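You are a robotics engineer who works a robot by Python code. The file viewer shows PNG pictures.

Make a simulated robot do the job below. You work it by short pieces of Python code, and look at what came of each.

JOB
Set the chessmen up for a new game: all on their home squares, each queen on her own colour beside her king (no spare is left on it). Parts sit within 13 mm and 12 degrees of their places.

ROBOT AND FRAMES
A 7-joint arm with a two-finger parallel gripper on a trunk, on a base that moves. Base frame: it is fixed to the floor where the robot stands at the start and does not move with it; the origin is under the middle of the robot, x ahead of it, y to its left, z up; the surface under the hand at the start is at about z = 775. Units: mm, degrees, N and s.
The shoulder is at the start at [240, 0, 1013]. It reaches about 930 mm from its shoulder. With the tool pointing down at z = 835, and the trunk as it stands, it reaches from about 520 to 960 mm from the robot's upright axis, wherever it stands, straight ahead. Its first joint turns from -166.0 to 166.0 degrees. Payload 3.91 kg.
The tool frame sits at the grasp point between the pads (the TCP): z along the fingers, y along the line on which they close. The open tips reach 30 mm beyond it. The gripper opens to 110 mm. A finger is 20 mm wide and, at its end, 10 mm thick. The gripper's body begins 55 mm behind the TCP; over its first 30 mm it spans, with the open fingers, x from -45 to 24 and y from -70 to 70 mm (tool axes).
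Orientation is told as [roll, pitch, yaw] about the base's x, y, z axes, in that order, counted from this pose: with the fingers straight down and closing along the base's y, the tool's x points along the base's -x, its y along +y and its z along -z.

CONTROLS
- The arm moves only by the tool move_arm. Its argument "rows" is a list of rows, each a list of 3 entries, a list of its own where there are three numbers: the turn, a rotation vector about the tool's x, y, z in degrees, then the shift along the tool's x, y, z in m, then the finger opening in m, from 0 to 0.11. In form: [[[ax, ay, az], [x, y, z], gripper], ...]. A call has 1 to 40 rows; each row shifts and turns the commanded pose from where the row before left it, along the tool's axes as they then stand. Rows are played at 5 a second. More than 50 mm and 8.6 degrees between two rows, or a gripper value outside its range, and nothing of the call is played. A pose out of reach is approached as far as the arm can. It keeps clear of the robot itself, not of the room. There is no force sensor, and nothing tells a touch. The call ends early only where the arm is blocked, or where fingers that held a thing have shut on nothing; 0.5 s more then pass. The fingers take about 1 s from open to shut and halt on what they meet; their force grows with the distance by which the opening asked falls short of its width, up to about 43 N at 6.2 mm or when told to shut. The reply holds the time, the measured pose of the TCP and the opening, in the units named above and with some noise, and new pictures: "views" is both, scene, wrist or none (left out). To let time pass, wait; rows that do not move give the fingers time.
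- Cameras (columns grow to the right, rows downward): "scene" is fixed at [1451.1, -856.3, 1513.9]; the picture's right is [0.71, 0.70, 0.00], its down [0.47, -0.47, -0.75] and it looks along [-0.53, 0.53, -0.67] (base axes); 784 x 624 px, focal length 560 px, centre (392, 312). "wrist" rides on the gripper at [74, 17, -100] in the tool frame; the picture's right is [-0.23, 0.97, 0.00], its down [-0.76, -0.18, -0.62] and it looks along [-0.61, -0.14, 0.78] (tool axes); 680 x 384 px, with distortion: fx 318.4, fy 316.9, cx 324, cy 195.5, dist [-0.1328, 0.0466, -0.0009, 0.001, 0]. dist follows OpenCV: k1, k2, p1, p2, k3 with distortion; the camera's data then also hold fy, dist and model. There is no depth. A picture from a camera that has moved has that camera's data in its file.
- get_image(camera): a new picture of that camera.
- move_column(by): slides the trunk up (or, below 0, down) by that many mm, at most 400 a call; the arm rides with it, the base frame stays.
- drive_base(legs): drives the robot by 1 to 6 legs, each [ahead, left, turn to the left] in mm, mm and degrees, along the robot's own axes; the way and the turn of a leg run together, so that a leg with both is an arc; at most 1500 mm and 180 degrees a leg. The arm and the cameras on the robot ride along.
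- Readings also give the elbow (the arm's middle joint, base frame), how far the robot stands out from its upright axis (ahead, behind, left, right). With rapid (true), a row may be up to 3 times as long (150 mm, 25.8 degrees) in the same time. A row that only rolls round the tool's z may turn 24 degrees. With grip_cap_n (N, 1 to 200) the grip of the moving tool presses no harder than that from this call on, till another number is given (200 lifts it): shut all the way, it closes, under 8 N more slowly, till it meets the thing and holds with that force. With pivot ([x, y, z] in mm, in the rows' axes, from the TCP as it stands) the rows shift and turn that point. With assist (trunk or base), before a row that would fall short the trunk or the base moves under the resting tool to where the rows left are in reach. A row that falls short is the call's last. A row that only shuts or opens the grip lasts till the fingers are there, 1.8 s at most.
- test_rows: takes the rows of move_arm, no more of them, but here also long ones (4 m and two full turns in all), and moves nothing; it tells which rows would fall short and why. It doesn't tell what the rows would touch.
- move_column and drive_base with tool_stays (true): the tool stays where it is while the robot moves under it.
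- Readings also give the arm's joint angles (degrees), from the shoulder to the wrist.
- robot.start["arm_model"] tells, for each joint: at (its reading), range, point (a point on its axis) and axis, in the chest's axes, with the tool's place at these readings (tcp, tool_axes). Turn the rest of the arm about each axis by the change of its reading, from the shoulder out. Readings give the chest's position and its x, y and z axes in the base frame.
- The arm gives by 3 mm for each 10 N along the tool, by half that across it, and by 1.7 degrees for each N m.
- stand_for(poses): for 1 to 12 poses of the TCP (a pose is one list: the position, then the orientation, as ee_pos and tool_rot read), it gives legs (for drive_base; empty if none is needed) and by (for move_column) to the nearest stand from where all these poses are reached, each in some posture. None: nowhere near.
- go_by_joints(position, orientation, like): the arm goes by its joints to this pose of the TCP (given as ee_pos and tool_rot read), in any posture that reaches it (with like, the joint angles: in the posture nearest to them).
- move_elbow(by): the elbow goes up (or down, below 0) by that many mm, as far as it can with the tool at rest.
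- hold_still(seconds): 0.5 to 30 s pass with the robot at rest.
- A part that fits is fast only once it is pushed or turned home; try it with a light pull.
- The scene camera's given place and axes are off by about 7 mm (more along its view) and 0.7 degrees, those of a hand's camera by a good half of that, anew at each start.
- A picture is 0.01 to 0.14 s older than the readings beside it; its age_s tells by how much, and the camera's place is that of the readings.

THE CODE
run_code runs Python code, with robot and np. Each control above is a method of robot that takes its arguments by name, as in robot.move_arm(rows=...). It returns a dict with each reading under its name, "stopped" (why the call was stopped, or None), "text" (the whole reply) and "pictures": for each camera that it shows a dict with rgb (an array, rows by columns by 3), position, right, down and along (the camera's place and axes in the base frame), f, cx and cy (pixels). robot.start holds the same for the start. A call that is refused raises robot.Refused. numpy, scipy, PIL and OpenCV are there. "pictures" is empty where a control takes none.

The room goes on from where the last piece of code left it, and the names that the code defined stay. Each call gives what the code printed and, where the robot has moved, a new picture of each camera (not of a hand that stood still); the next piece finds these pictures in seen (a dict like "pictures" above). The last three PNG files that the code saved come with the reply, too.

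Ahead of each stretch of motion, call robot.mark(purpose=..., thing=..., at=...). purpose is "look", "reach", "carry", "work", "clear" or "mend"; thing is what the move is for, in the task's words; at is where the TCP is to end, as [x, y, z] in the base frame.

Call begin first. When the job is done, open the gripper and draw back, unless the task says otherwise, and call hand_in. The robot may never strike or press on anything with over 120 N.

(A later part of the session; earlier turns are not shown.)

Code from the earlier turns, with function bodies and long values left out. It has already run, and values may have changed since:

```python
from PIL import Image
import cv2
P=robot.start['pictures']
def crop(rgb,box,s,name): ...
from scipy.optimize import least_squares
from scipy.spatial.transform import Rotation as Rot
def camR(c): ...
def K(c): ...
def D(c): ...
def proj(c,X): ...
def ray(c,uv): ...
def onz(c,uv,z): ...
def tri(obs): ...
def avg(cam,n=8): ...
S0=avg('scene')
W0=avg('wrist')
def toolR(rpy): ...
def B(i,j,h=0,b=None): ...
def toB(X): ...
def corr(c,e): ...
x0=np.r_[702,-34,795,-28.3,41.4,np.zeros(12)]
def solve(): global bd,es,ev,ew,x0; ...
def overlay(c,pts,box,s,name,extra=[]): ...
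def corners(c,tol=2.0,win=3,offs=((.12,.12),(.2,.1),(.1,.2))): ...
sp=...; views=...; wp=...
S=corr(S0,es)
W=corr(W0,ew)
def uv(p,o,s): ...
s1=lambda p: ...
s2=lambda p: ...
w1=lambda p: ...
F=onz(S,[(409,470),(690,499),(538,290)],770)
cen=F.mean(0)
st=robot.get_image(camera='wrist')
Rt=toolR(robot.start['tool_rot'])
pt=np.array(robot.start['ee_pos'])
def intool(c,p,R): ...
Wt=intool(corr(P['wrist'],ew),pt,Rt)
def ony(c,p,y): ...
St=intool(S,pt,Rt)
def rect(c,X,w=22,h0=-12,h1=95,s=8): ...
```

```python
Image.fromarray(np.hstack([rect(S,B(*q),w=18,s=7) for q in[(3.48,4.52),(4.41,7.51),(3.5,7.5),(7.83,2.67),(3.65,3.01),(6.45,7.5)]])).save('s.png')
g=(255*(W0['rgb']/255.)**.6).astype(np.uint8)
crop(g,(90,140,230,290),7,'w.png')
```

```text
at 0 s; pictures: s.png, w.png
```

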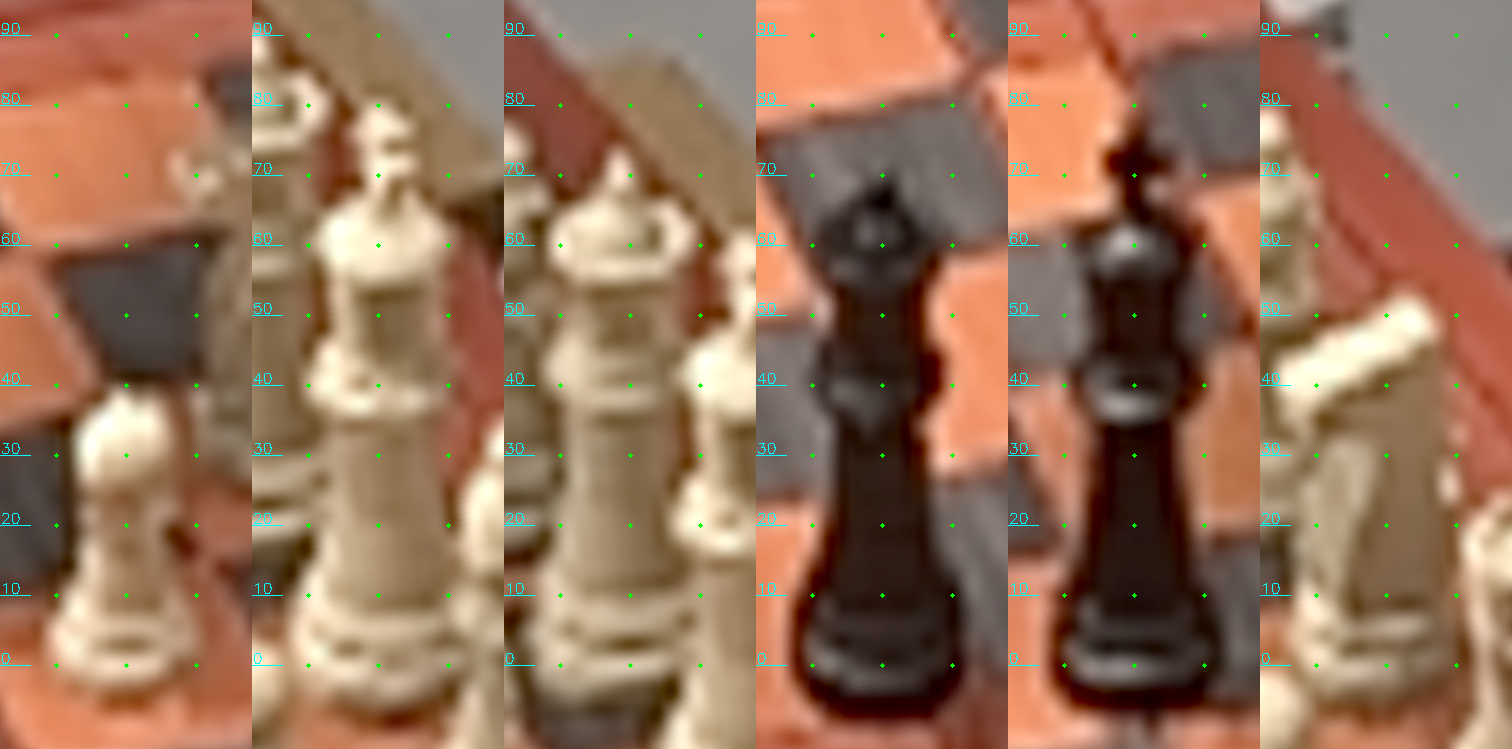

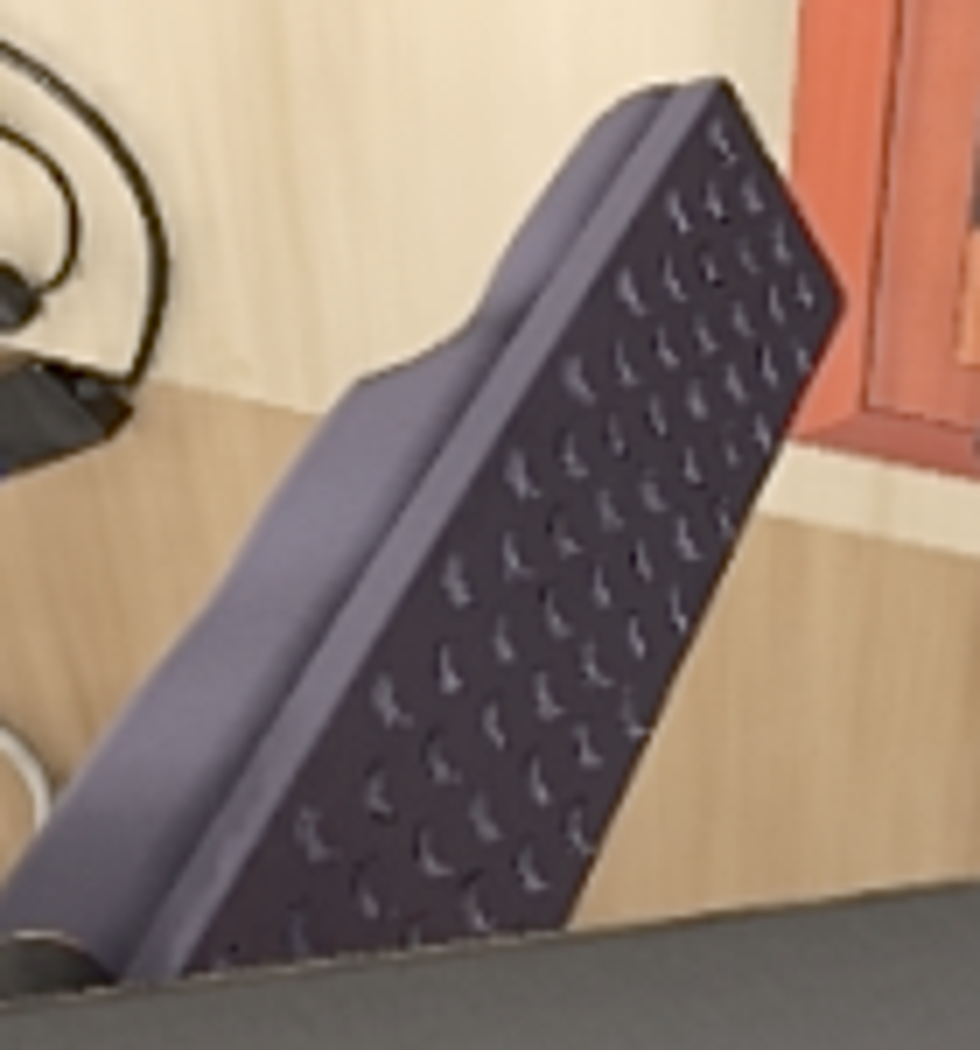

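```python
Wn=intool(W0,pt,Rt);print(Wn['position'])
Wn['position']=np.array([74,17,-100.])
fing=[((1,-55),uv((722,77),[90,140],7)),((-1,-55),uv((848,295),[90,140],7)),((1,55),uv((117,108),[420,80],6)),((-1,55),uv((122,345),[420,80],6))]
def solve():
    global x0,bd,es,ew,ev,fp
    nw=len(views)
    def res(x):
        r=[];f=x[-3:];x=x[:-3]
        for n,(k,c,pts) in enumerate(views):
            cc=corr(c,x[5:11] if k=='s' else x[11:17]+x[17+6*n:23+6*n])
            ij=np.array(list(pts.keys()));u=np.array(list(pts.values()))
            r.append(((proj(cc,B(ij[:,0],ij[:,1],0,x[:5]))-u)/0.25).ravel())
        r.append(x[5:11]/[6,6,10,.6,.6,.6]); r.append(x[11:17]/[3.5,3.5,6,.35,.35,.35])
        r.append(x[17:]/np.tile([.3,.3,.3,.08,.08,.08],nw))
        cc=corr(Wn,x[11:17])
        r.append(((proj(cc,[[a*f[0],b+np.sign(b)*f[2],f[1]] for (a,b),_ in fing])-np.array([u for _,u in fing]))/0.6).ravel())
        r.append((f-[10,30,0])/[.7,.7,.4])
        return np.concatenate(r)
    o=least_squares(res,np.r_[x0[:17],np.zeros(6*nw),10,30,0],loss='soft_l1',f_scale=2); x0=o.x; bd=x0[:5];es=x0[5:11];ew=x0[11:17];ev=x0[17:-3].reshape(-1,6);fp=x0[-3:]
    sd=np.sqrt(np.diag(np.linalg.inv(o.jac.T@o.jac)))
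    print('board',bd.round(2),'sd',sd[:5].round(2),'\nes',es.round(2),'ew',ew.round(2),'sd',sd[11:17].round(2),'fp',fp.round(1),'rms',np.sqrt(np.mean(o.fun**2)).round(2),'fing',o.fun[-3-2*len(fing):-3].round(1))
solve()
S=corr(S0,es);St=intool(S,pt,Rt)
print(ony(St,uv([(595,572),(632,586)],[300,0],8),55).round(1),ony(St,uv([(328,695)],[300,0],8),-55).round(1))
Wt=corr(Wn,ew)
def onx(c,p,x):
    d=ray(c,p);return c['position']+d*((x-c['position'][0])/d[:,0])[:,None]
print(onx(Wt,uv([(117,108),(170,97),(215,85),(265,100),(330,165),(395,255),(500,260),(580,340),(690,455),(960,720)],[420,80],6),10).round(1))
```

```text
[  74.44229944   16.65995362 -100.6       ]
board [708.96 -29.36 799.1  -28.97  40.85] sd [1.71 0.92 3.2  0.16 0.29] 
es [ 7.37  1.01  3.07 -0.24 -0.16 -0.64] ew [5.05 1.28 8.33 0.19 0.07 0.17] sd [0.47 0.58 1.2  0.13 0.16 0.12] fp [ 9.4 29.9  0.1] rms 0.52 fing [ 0.6 -0.2 -0.3  0.8 -0.1 -0.2  0.  -0.3]
[[ 8.  55.  31.2]
 [-6.2 55.  31.7]] [[ -5.9 -55.   32. ]]
[[ 10.   54.8  28.5]
 [ 10.   58.4  28.6]
 [ 10.   61.7  29.2]
 [ 10.   63.7  25.4]
 [ 10.   64.   14.6]
 [ 10.   63.1   2.4]
 [ 10.   68.   -0.2]
 [ 10.   68.1  -9.5]
 [ 10.   68.  -20.7]
 [ 10.   68.7 -40.6]]
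at 0 s; pictures: none, as the robot has not moved
```

```python
cur={'p':np.array(robot.start['ee_pos'],float),'R':toolR(robot.start['tool_rot']),'g':110.}
def mkrows(poses):
    p,R=cur['p'].copy(),cur['R'].copy();rows=[]
    for q,Q,g in poses:
        rows.append([np.degrees(Rot.from_matrix(R.T@Q).as_rotvec()).tolist(),(R.T@(q-p)/1000).tolist(),float(g)/1000]);p,R=q,Q
    return rows
def plan(wps,yaw,g=None,v=32,rad=20,gspan=(0,1)):
    pts=[cur['p']]+[np.array(w,float) for w in wps];L=[pts[0]]
    for a,b,c in zip(pts[:-2],pts[1:-1],pts[2:]):
        r=min(rad,np.linalg.norm(b-a)/2,np.linalg.norm(c-b)/2)
        A=b+(a-b)/np.linalg.norm(a-b)*r;C=b+(c-b)/np.linalg.norm(c-b)*r
        for t in np.linspace(0,1,12): L.append((1-t)**2*A+2*t*(1-t)*b+t*t*C)
    L.append(pts[-1]);L=np.array(L);s=np.r_[0,np.cumsum(np.linalg.norm(np.diff(L,axis=0),axis=1))]
    rv=Rot.from_matrix(toolR([0,0,yaw])@cur['R'].T).as_rotvec()
    n=max(3,int(np.ceil(max(s[-1]/v,np.degrees(np.linalg.norm(rv))/8)*1.5)))
    g=cur['g'] if g is None else g;out=[]
    for k in range(1,n+1):
        t=k/n;e=t*t*(3-2*t);eg=np.clip((e-gspan[0])/(gspan[1]-gspan[0]),0,1)
        out.append((np.array([np.interp(e*s[-1],s,L[:,d]) for d in range(3)]),Rot.from_rotvec(rv*e).as_matrix()@cur['R'],g if e>=gspan[0] else cur['g']))
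    return out
def play(poses,**kw):
    global last
    r=robot.move_arm(rows=mkrows(poses),**kw);last=r
    cur['p'],cur['R'],cur['g']=poses[-1][0].copy(),poses[-1][1].copy(),poses[-1][2]
    print('t',r['time'],'pos',r['ee_pos'],'err',(np.array(r['ee_pos'])-cur['p']).round(1),'rot',r['tool_rot'],'gap',r['finger_gap'],'stopped',r['stopped'])
    if r['stopped']: print(r['text']); raise RuntimeError('stopped')
    return r
for n,q,y in [('e8',(3.6,.42,48),16),('a6',(7.83,2.67,62),16),('a6h',(7.83,2.67,150),16),('d1',(4.5,7.5,62),16),('g1',(1.5,7.5,55),61)]:
    print(n,robot.test_rows(rows=mkrows([(B(*q),toolR([0,0,y]),30)]))['text'])
```

```text
e8 every row is in reach
a6 every row is in reach
a6h every row is in reach
d1 every row is in reach
g1 every row is in reach
at 0 s; pictures: scene, wrist
```

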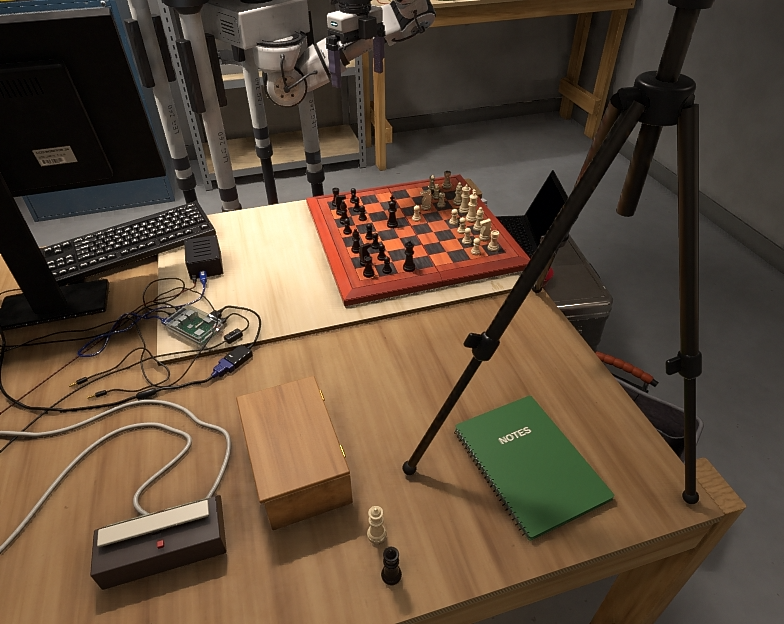

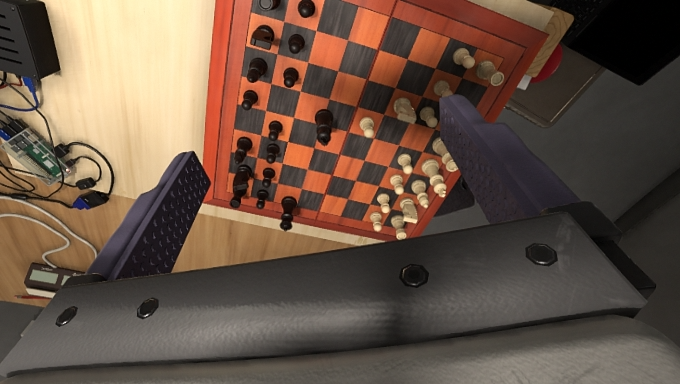

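```python
T=B(3.6,.42,105)
robot.mark(purpose='reach',thing='black pawn on e8',at=B(3.6,.42,48).tolist())
play(plan([T],16,g=30,v=42))
def snap(add=True):
    global Wc,Wr
    Wr=avg('wrist',6)
    pts=corners(corr(Wr,ew),tol=7,win=7);print(len(pts),'corners; mean miss',np.mean([proj(corr(Wr,ew),B(*k))[0]-v for k,v in pts.items()],0).round(2) if pts else None)
    if add and len(pts)>=4:
        views.append(('w',Wr,pts));solve();Wc=corr(Wr,ew+ev[-1]);print('ev',ev[-1].round(2))
    else: Wc=corr(Wr,ew)
    return pts
def ring(i,j,h,r):
    a=np.linspace(0,2*np.pi,33);return B(i,j,h)+np.c_[r*np.cos(a),r*np.sin(a),0*a]
pts=snap();W1=Wc
overlay(Wc,pts,(0,0,680,384),2.2,'w.png',[ring(3.6,.42,0,10.5),ring(3.6,.42,31,7)])
```

```text
t 2.5 pos [622.3, -150.7, 904.3] err [-1.5 -1.3  0.2] rot [0.0, 0.0, 15.7] gap 30.1 stopped None
12 corners; mean miss [-0.06  0.28]
board [708.87 -28.93 798.82 -28.95  40.87] sd [0.8  0.44 1.34 0.14 0.09] 
es [ 7.77  1.07  2.84 -0.24 -0.15 -0.63] ew [4.86 1.39 8.26 0.15 0.   0.15] sd [0.3  0.54 1.19 0.1  0.1  0.11] fp [ 9.4 29.9  0.2] rms 0.5 fing [ 0.6 -0.2 -0.3  0.9 -0.1 -0.2 -0.  -0.3]
ev [-0.04  0.03 -0.01 -0.   -0.   -0.01]
at 2 s; pictures: scene, wrist, w.png
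```

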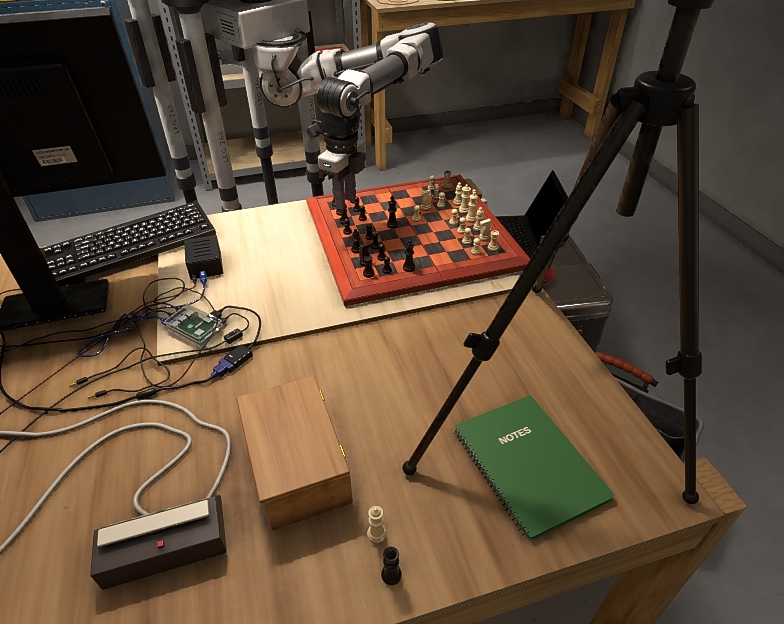

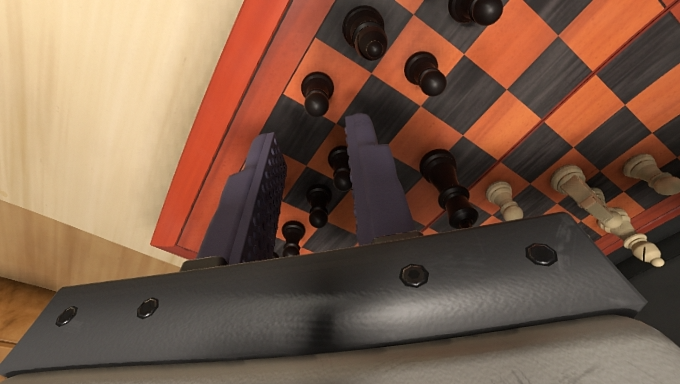

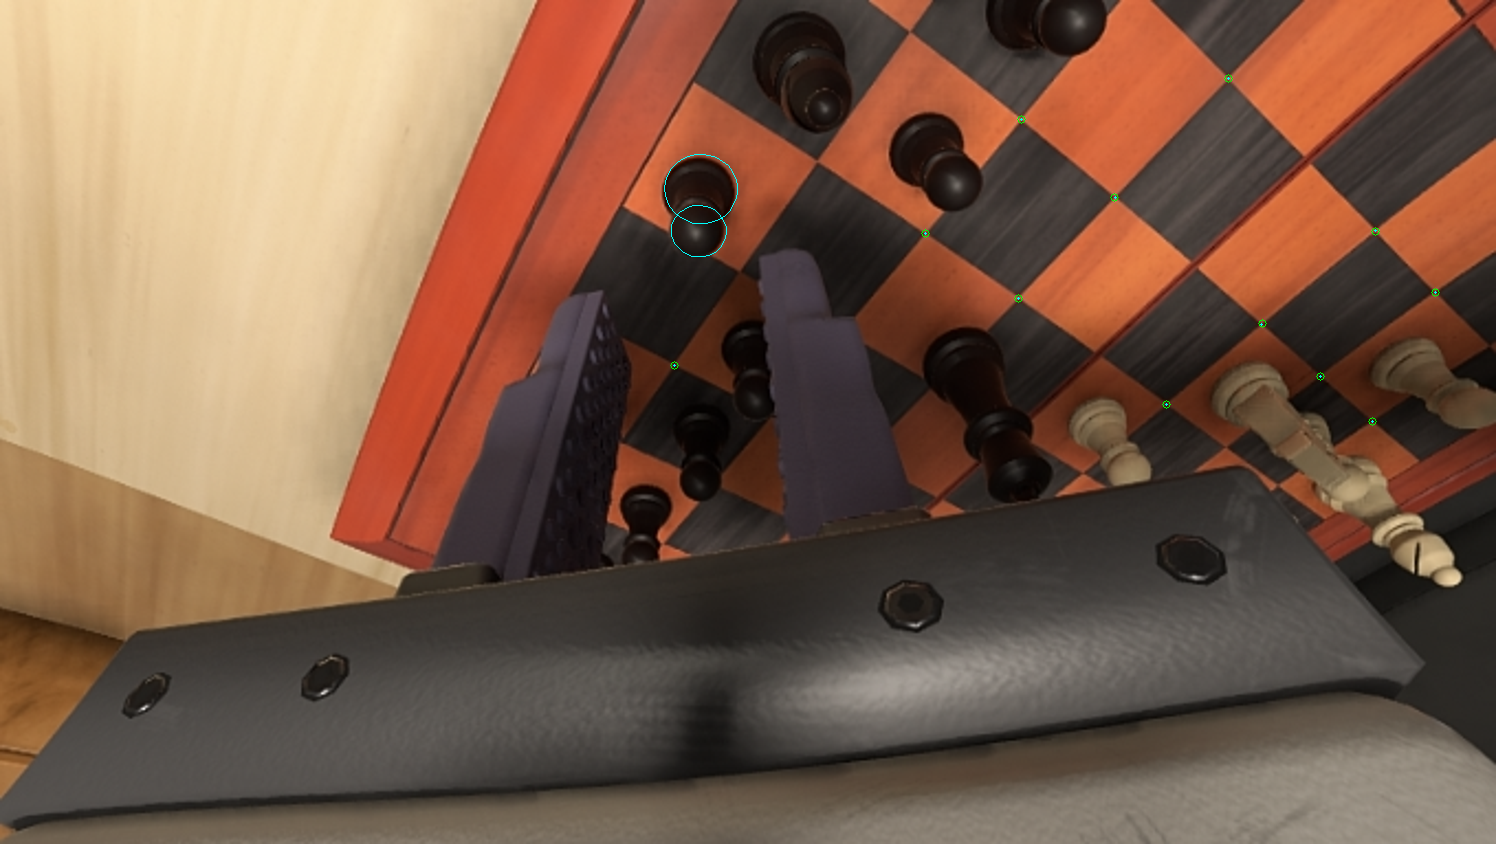

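```python
def sync(): cur['p']=np.array(last['ee_pos'],float)
def grip(ps,g): return ps+[(ps[-1][0],ps[-1][1],g)]
sync()
play(grip(plan([B(3.6,.42,46)],16,v=20),0),grip_cap_n=15)
pts=snap()
overlay(Wc,pts,(170,40,450,280),4,'w.png',[ring(3.6,.42,0,10.5),ring(3.6,.42,31,7)])
```

```text
t 5.7 pos [624.7, -148.7, 845.1] err [1.  0.3 0.3] rot [-0.1, -0.1, 15.6] gap 12.8 stopped None
8 corners; mean miss [2.85 1.55]
board [709.45 -29.03 797.4  -28.97  41.01] sd [0.72 0.39 1.25 0.13 0.07] 
es [ 7.87  2.62 -0.81 -0.21 -0.15 -0.66] ew [4.97 1.38 8.2  0.16 0.04 0.15] sd [0.28 0.52 1.19 0.08 0.09 0.11] fp [ 9.4 29.9  0.2] rms 0.53 fing [ 0.7 -0.2 -0.3  0.9 -0.2 -0.2  0.  -0.3]
ev [ 0.27  0.28 -0.22  0.04 -0.03 -0.02]
at 6 s; pictures: scene, wrist, w.png
```

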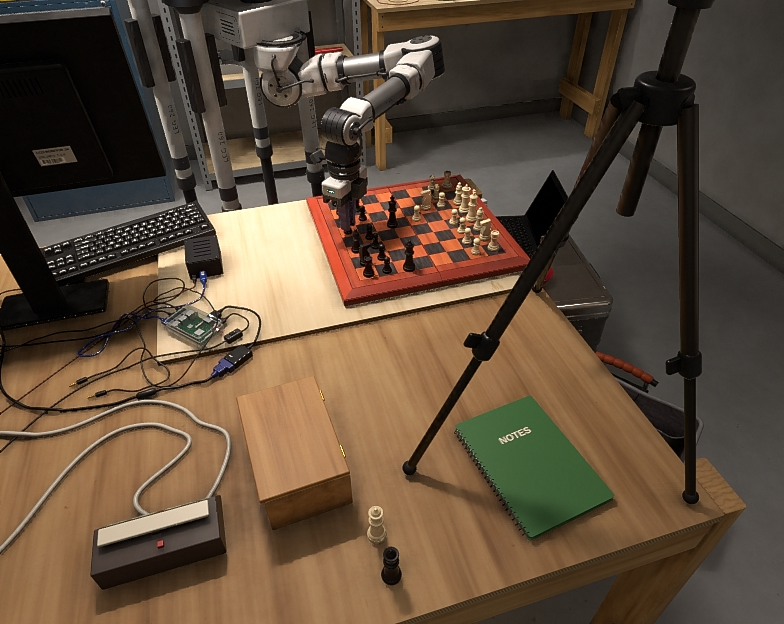

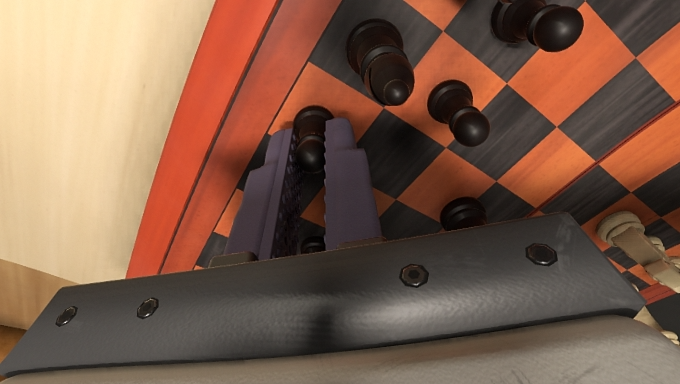

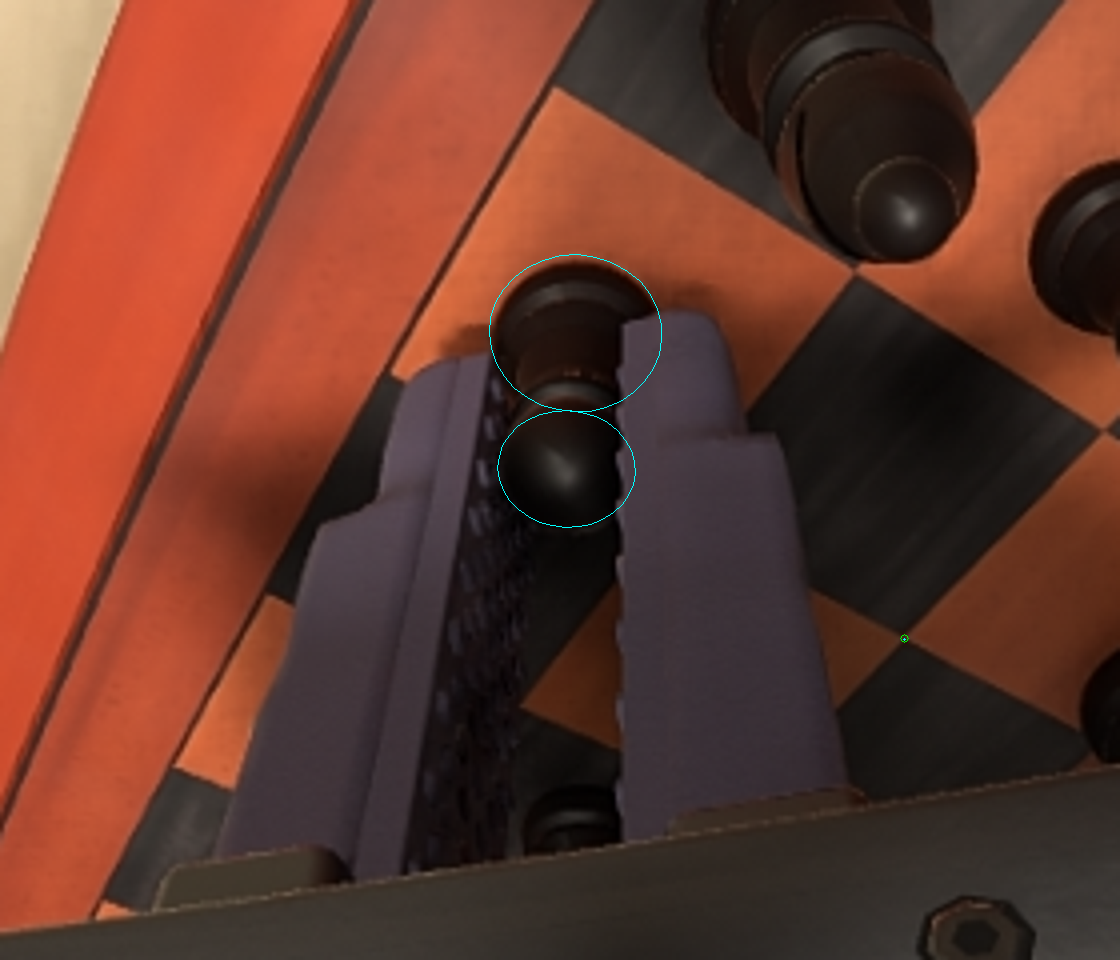

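```python
def carry(ij,lift,thing,yaw=16,via=[],dz=0.0,v=26,off=(0,0)):
    z=cur['p'][2];T=B(*ij);T[2]=z+dz;T[:2]+=off
    robot.mark(purpose='carry',thing=thing,at=T.tolist())
    up=np.array([0,0,lift]);wps=[cur['p']+up]+[np.r_[B(*q)[:2],z+lift] for q in via]+[np.r_[T[:2],z+lift],T]
    return play(plan(wps,yaw,v=v,rad=14))
cur['p'][:2]=np.array(last['ee_pos'])[:2]
carry((3.5,1.5),18,'black pawn to e7',v=16)
pts=snap()
overlay(Wc,pts,(170,40,450,280),4,'w.png',[ring(3.5,1.5,0,10.5),ring(3.5,1.5,31,7)])
```

```text
t 7.5 pos [641.4, -106.9, 844.9] err [-0.5  1.9  0.1] rot [-0.1, -0.1, 15.7] gap 12.8 stopped None
9 corners; mean miss [-4.43 -1.04]
board [709.04 -28.64 798.19 -28.91  40.94] sd [0.68 0.38 1.23 0.13 0.07] 
es [ 8.47  1.7   0.9  -0.23 -0.14 -0.61] ew [4.9  1.44 8.13 0.14 0.01 0.18] sd [0.27 0.51 1.2  0.07 0.09 0.1 ] fp [ 9.4 29.9  0.2] rms 0.63 fing [ 0.7 -0.3 -0.3  0.8 -0.1 -0.1 -0.  -0.2]
ev [-1.13 -0.3   0.35 -0.03  0.13  0.03]
at 8 s; pictures: scene, wrist, w.png
```

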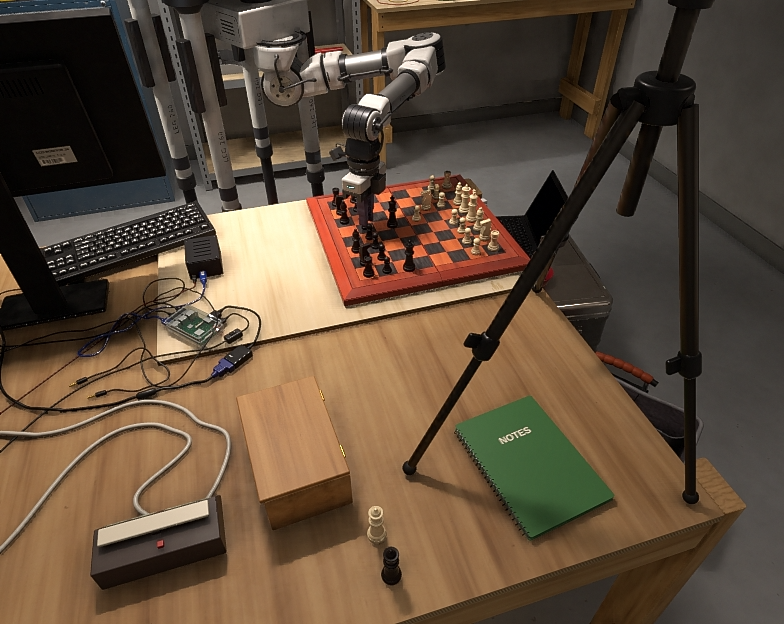

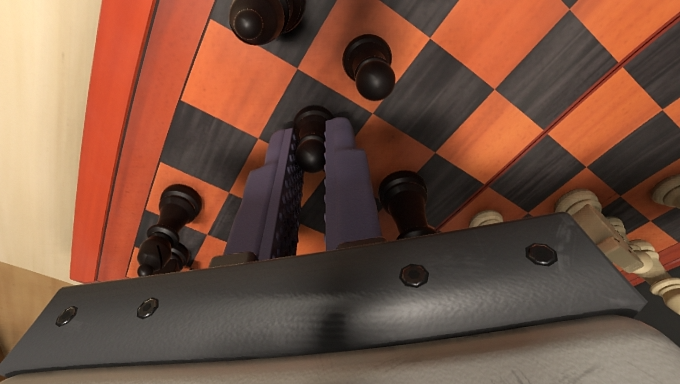

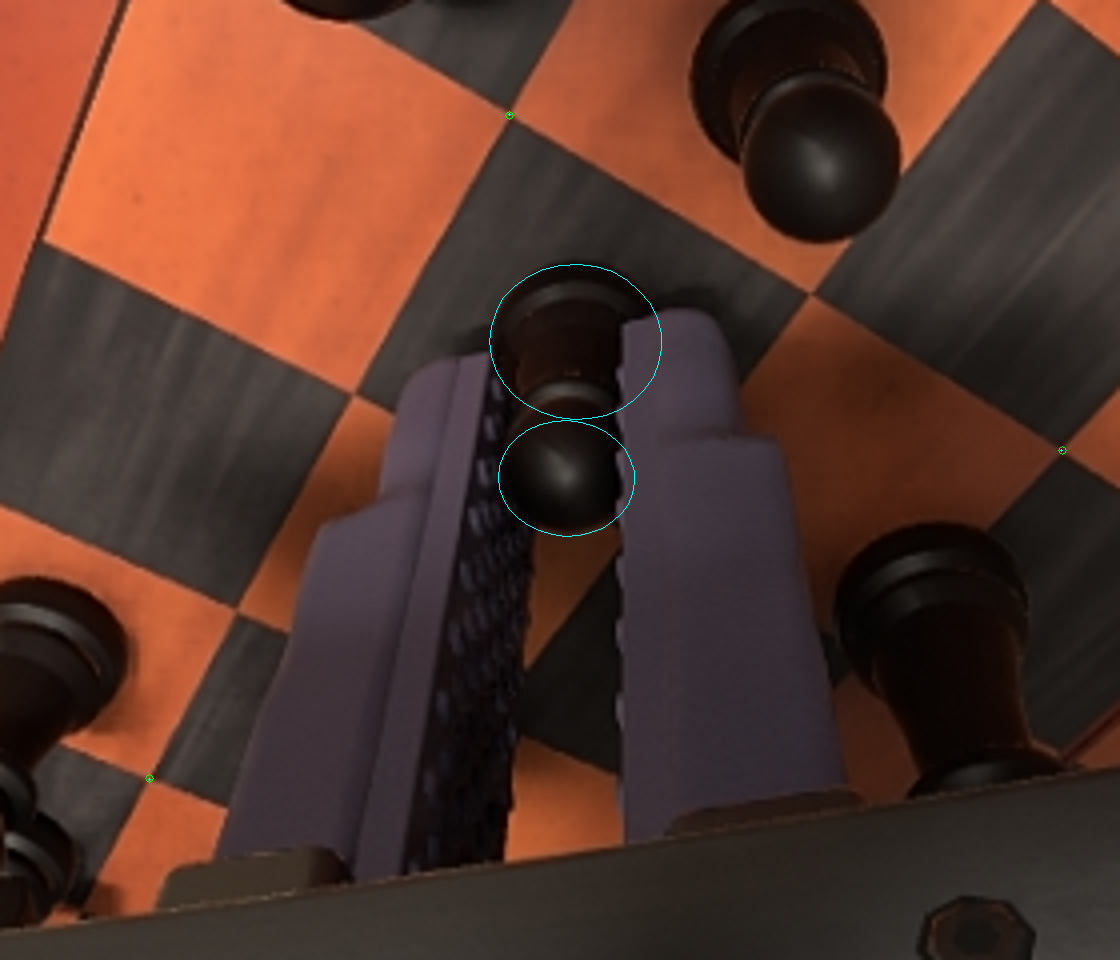

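```python
import inspect
def solve():
    global x0,bd,es,ew,ev,fp
    nw=len(views)
    def res(x):
        r=[];f=x[-3:];x=x[:-3]
        for n,(k,c,pts) in enumerate(views):
            cc=corr(c,x[5:11] if k=='s' else x[11:17]+x[17+6*n:23+6*n])
            ij=np.array(list(pts.keys()));u=np.array(list(pts.values()))
            r.append(((proj(cc,B(ij[:,0],ij[:,1],0,x[:5]))-u)/0.2).ravel())
        r.append(x[5:11]/[6,6,10,.6,.6,.6]); r.append(x[11:17]/[3.5,3.5,6,.35,.35,.35])
        r.append(x[17:]/np.tile([.8,.6,.5,.1,.1,.1],nw))
        cc=corr(Wn,x[11:17])
        r.append(((proj(cc,[[a*f[0],b+np.sign(b)*f[2],f[1]] for (a,b),_ in fing])-np.array([u for _,u in fing]))/0.6).ravel())
        r.append((f-[10,30,0])/[.7,.7,.4])
        return np.concatenate(r)
    e0=np.zeros((nw,6));e0[:len(ev)]=ev[:nw]
    o=least_squares(res,np.r_[x0[:17],e0.ravel(),fp],loss='soft_l1',f_scale=2,max_nfev=12); x0=o.x; bd=x0[:5];es=x0[5:11];ew=x0[11:17];ev=x0[17:-3].reshape(-1,6);fp=x0[-3:]
    print('board',bd.round(2),'rms',np.sqrt(np.mean(o.fun**2)).round(2))
solve()
V=lambda n: corr(views[n][1],es if views[n][0]=='s' else ew+ev[n])
def big(i,j): return [ring(i,j,1,12),ring(i,j,41,8.7),ring(i,j,60,8.7)]
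def pawn(i,j): return [ring(i,j,1,10.5),ring(i,j,31,7)]
overlay(V(2),{},(390,130,550,240),8,'a.png',big(3.65,3.01)+pawn(3.48,4.52))
overlay(V(1),{},(250,90,350,240),8,'b.png',big(3.65,3.01)+big(7.83,2.67))
overlay(V(0),{},(375,185,435,280),12,'c.png',big(3.65,3.01)+big(7.83,2.67))
```

```text
board [709.1  -28.74 798.19 -28.94  40.93] rms 0.61
at 8 s; pictures: a.png, b.png, c.png
```

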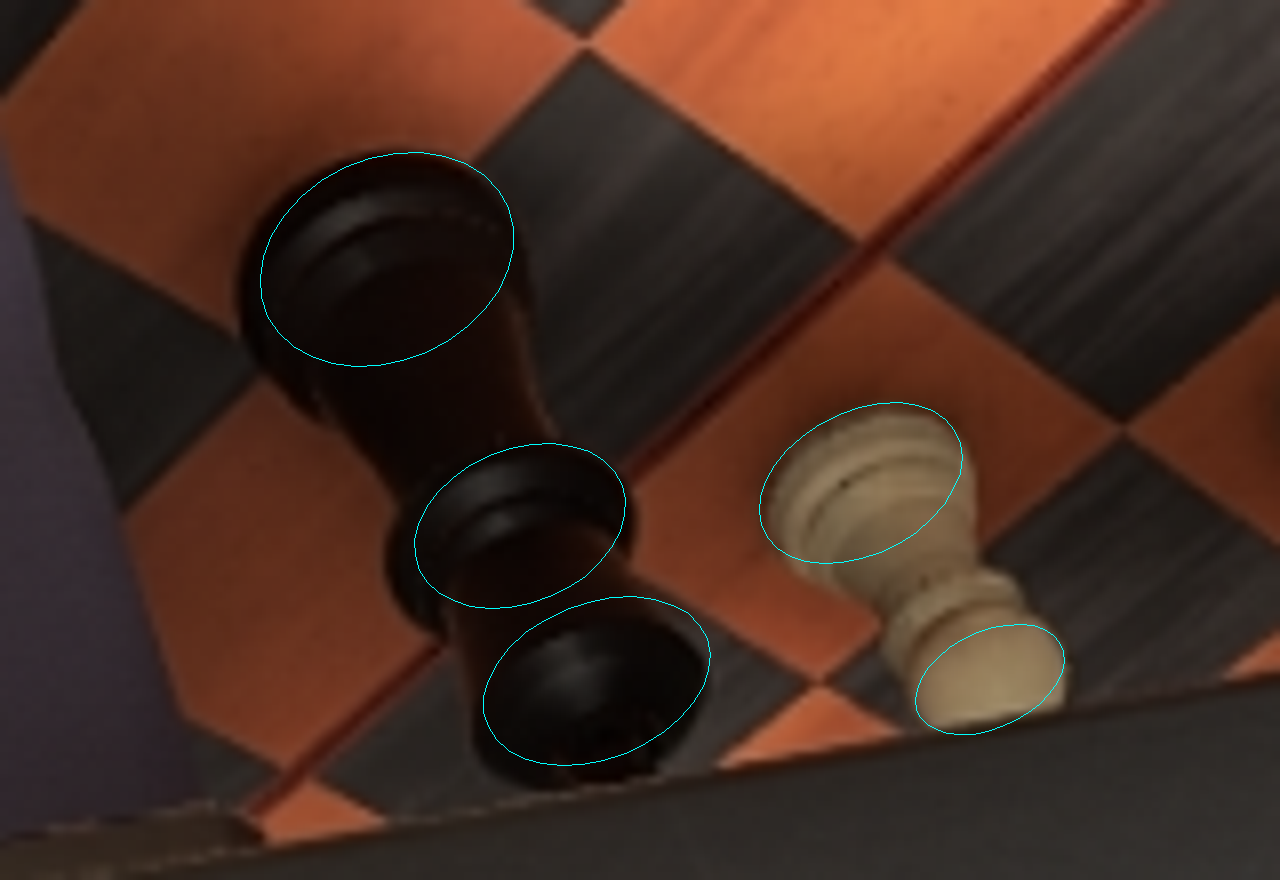

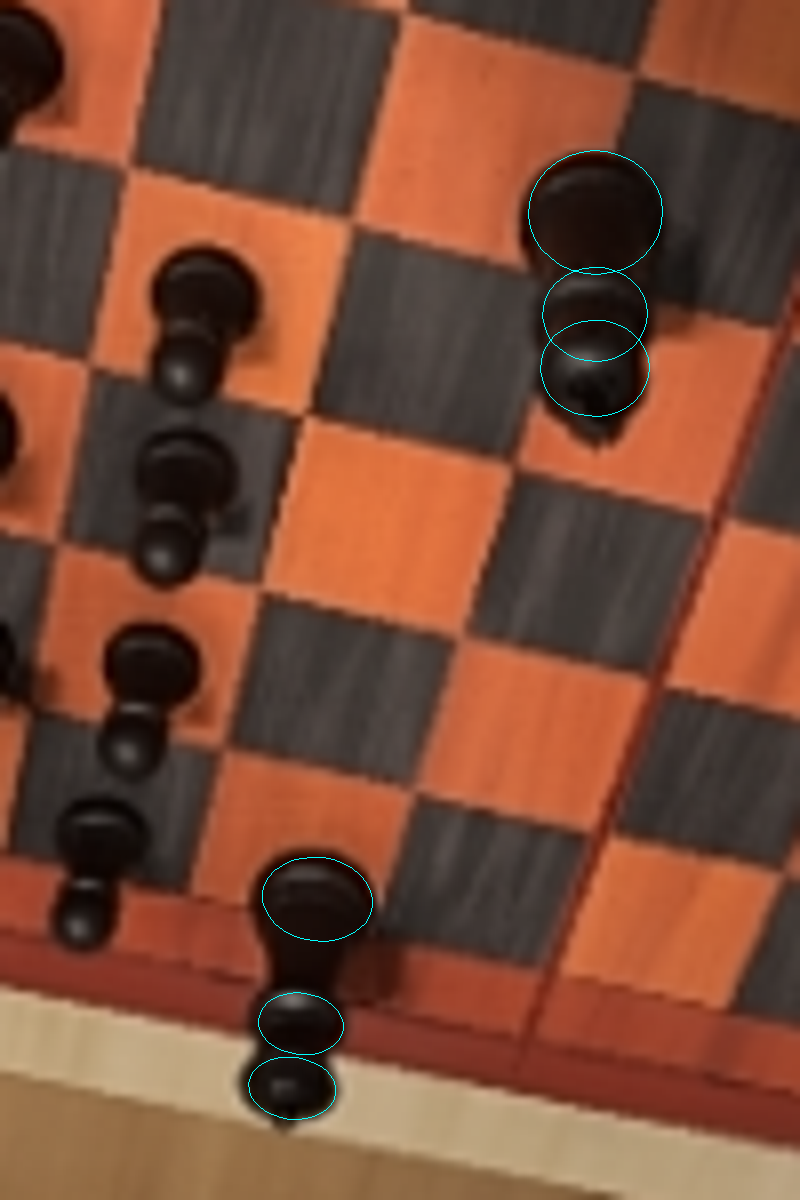

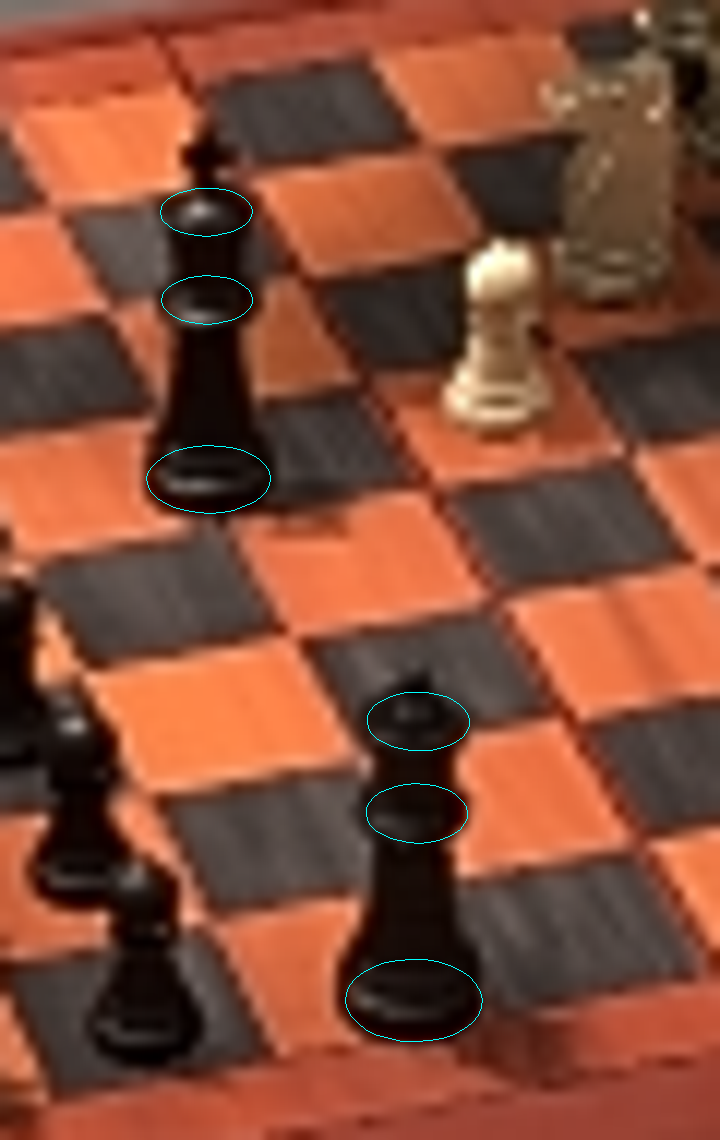

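```python
def release(g,thing):
    robot.mark(purpose='clear',thing=thing,at=cur['p'].tolist())
    return play([(cur['p'],cur['R'],g)])
def reach(ij,h,top,thing,yaw=16,g=35,close=True,v=34,gspan=(.35,1)):
    T=B(*ij,h);robot.mark(purpose='reach',thing=thing,at=T.tolist())
    ps=plan([np.r_[cur['p'][:2],bd[2]+top],B(*ij,top),T],yaw,g=g,v=v,rad=22,gspan=gspan)
    return play(grip(ps,0) if close else ps)
release(28,'black pawn on e7')
reach((3.69,3.0),62,130,'black king')
pts=snap()
overlay(Wc,pts,(170,40,450,280),4,'w.png',big(3.69,3.0))
```

```text
t 8.3 pos [641.5, -106.9, 844.8] err [-0.4  1.9 -0. ] rot [-0.1, -0.1, 15.7] gap 28.1 stopped None
t 12.2 pos [678.0, -58.0, 859.4] err [-0.2  0.4 -0.8] rot [-0.1, 0.1, 16.0] gap 18.9 stopped None
14 corners; mean miss [-3.51  0.67]
board [709.31 -28.18 797.68 -28.93  41.  ] rms 0.63
ev [-1.56  0.35 -0.65  0.04  0.06  0.03]
at 12 s; pictures: scene, wrist, w.png
```

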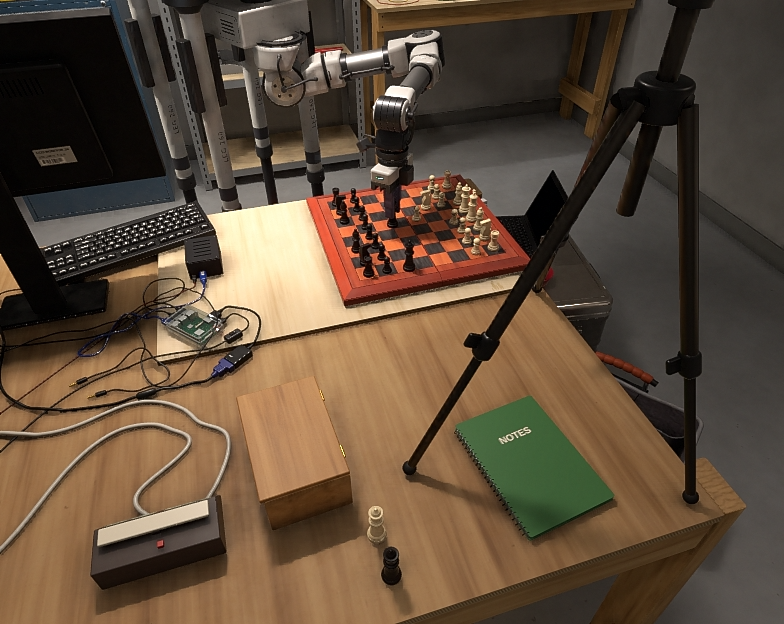

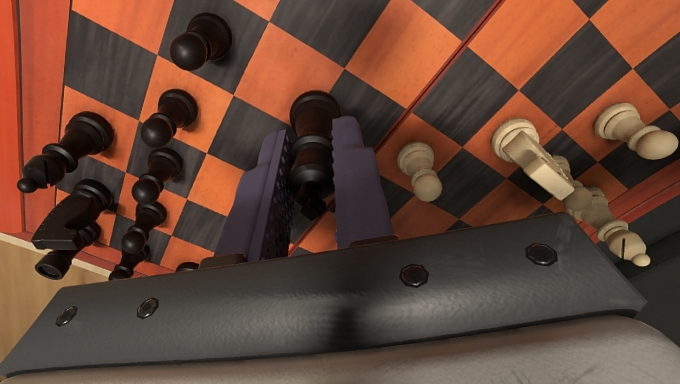

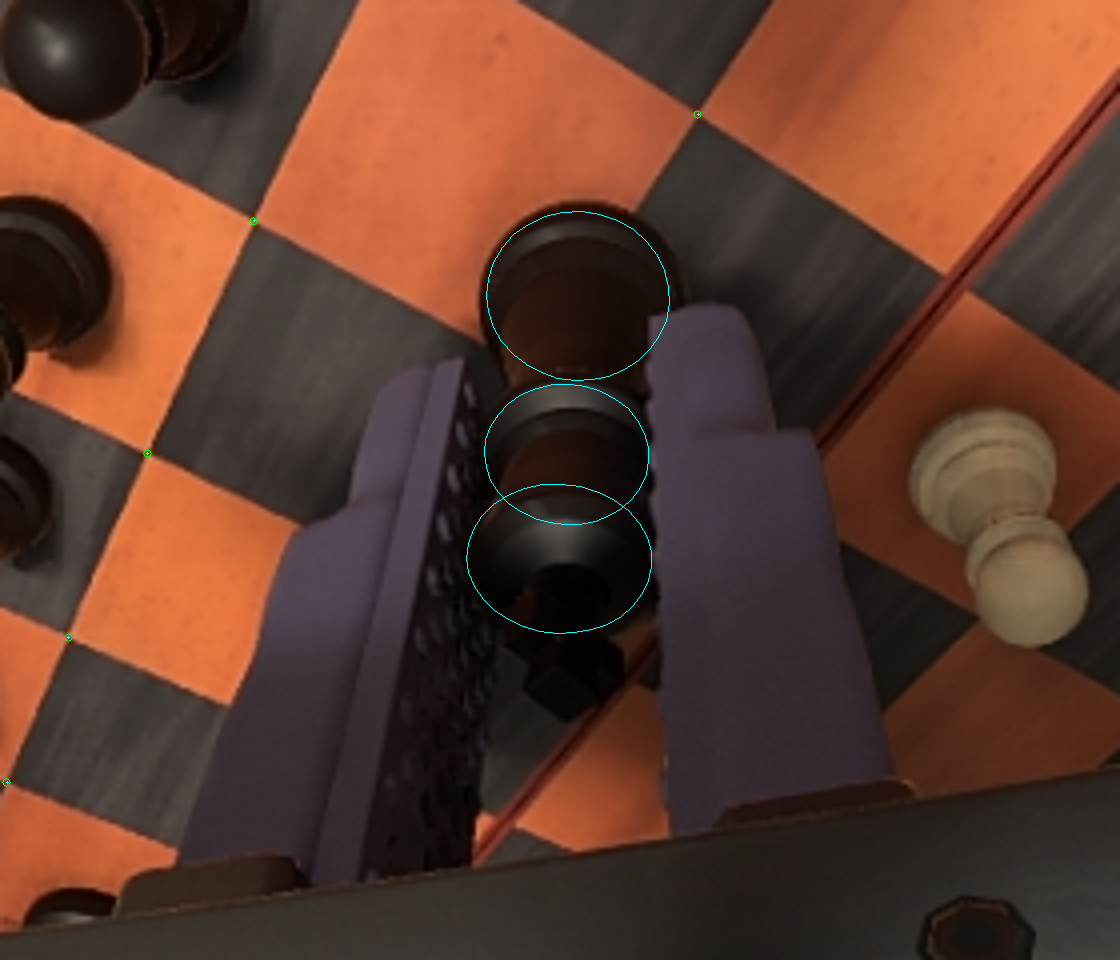

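```python
def tcpB():
    c=corr(Wn,ew);R=camR(Wc).T@camR(c);return toB(Wc['position']-R@c['position'])[0].round(3)
print(tcpB())
carry((3.5,.5),60,'black king to e8')
pts=snap();print(tcpB())
overlay(Wc,pts,(170,40,450,280),4,'w.png',big(3.5,.5))
```

```text
[ 3.667  3.015 62.331]
t 15.2 pos [620.1, -143.6, 859.8] err [-1.9  0.2 -0.4] rot [-0.1, 0.1, 16.0] gap 18.9 stopped None
9 corners; mean miss [-1.16  0.75]
board [709.15 -28.2  797.83 -28.93  40.98] rms 0.62
ev [ 0.04  0.09  0.46  0.01  0.07 -0.06]
[ 3.478  0.514 62.251]
at 15 s; pictures: scene, wrist, w.png
```

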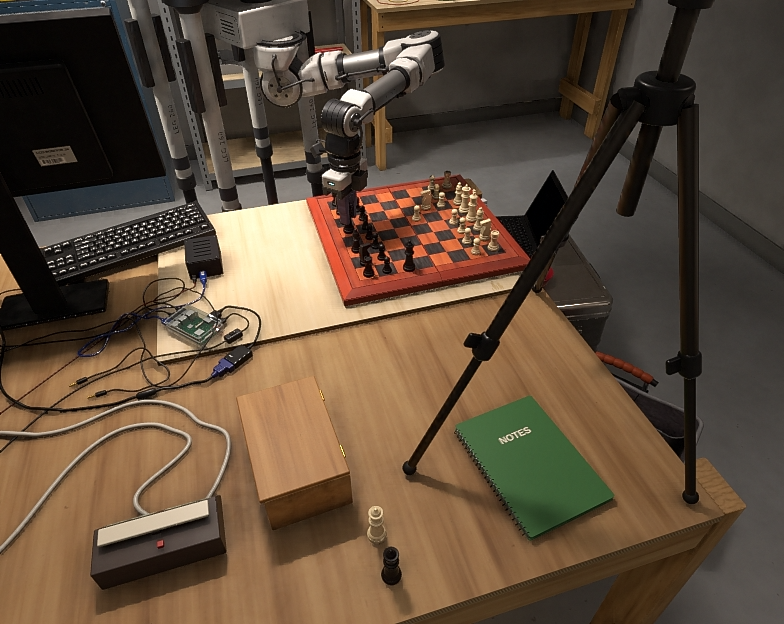

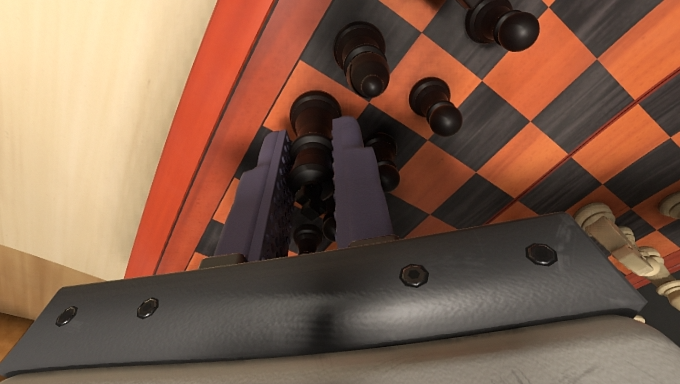

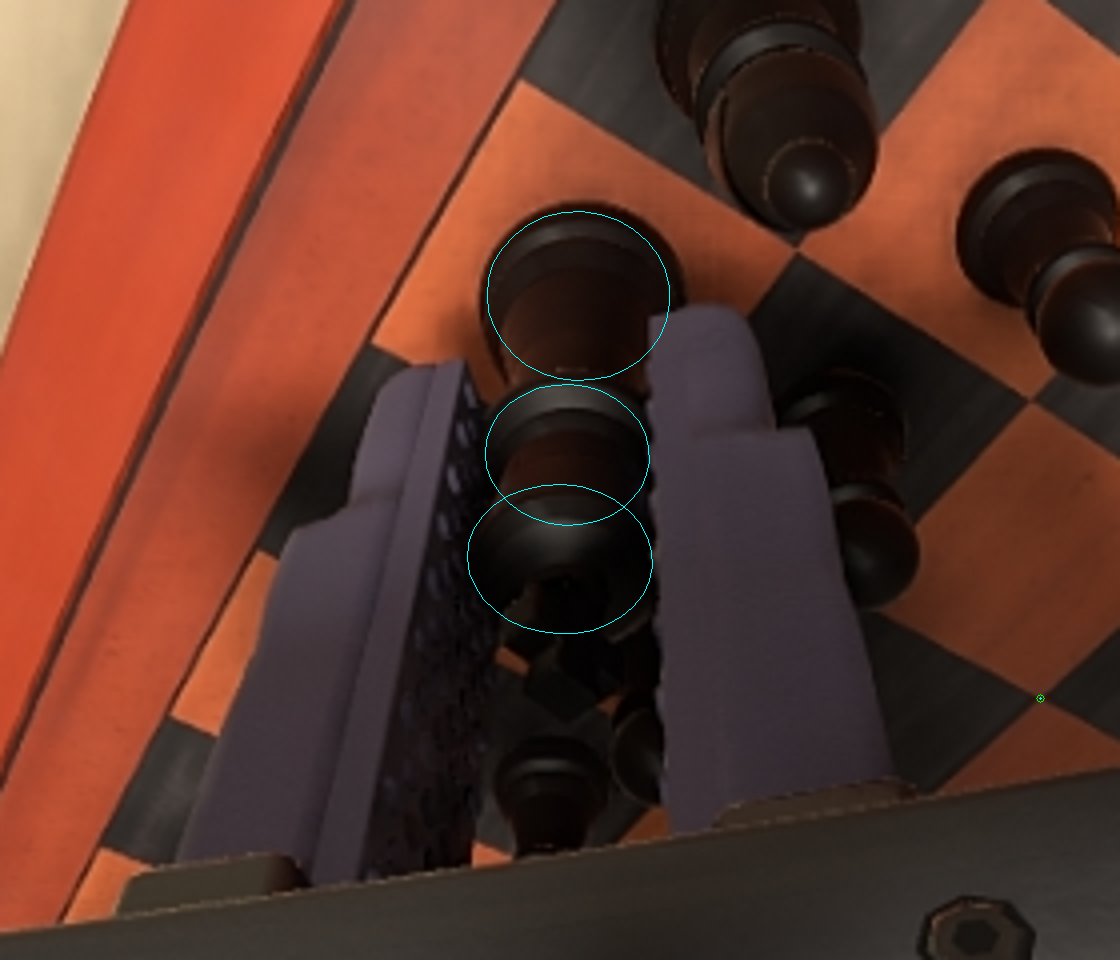

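```python
release(34,'black king on e8')
reach((7.82,2.64),62,138,'black queen',g=34)
pts=snap();print(tcpB())
overlay(Wc,pts,(170,40,450,280),4,'w.png',big(7.81,2.65))
```

```text
t 16.0 pos [620.1, -143.5, 859.7] err [-1.9  0.3 -0.5] rot [-0.1, 0.1, 16.0] gap 33.9 stopped None
t 20.9 pos [817.6, -152.9, 857.9] err [-1.6 -0.2 -1.9] rot [-0.1, 0.1, 16.0] gap 19.5 stopped None
9 corners; mean miss [0.96 0.36]
board [709.23 -28.11 797.55 -28.92  41.01] rms 0.61
ev [-0.18  0.56 -0.57 -0.02 -0.06  0.02]
[ 7.799  2.651 61.963]
at 21 s; pictures: scene, wrist, w.png
```

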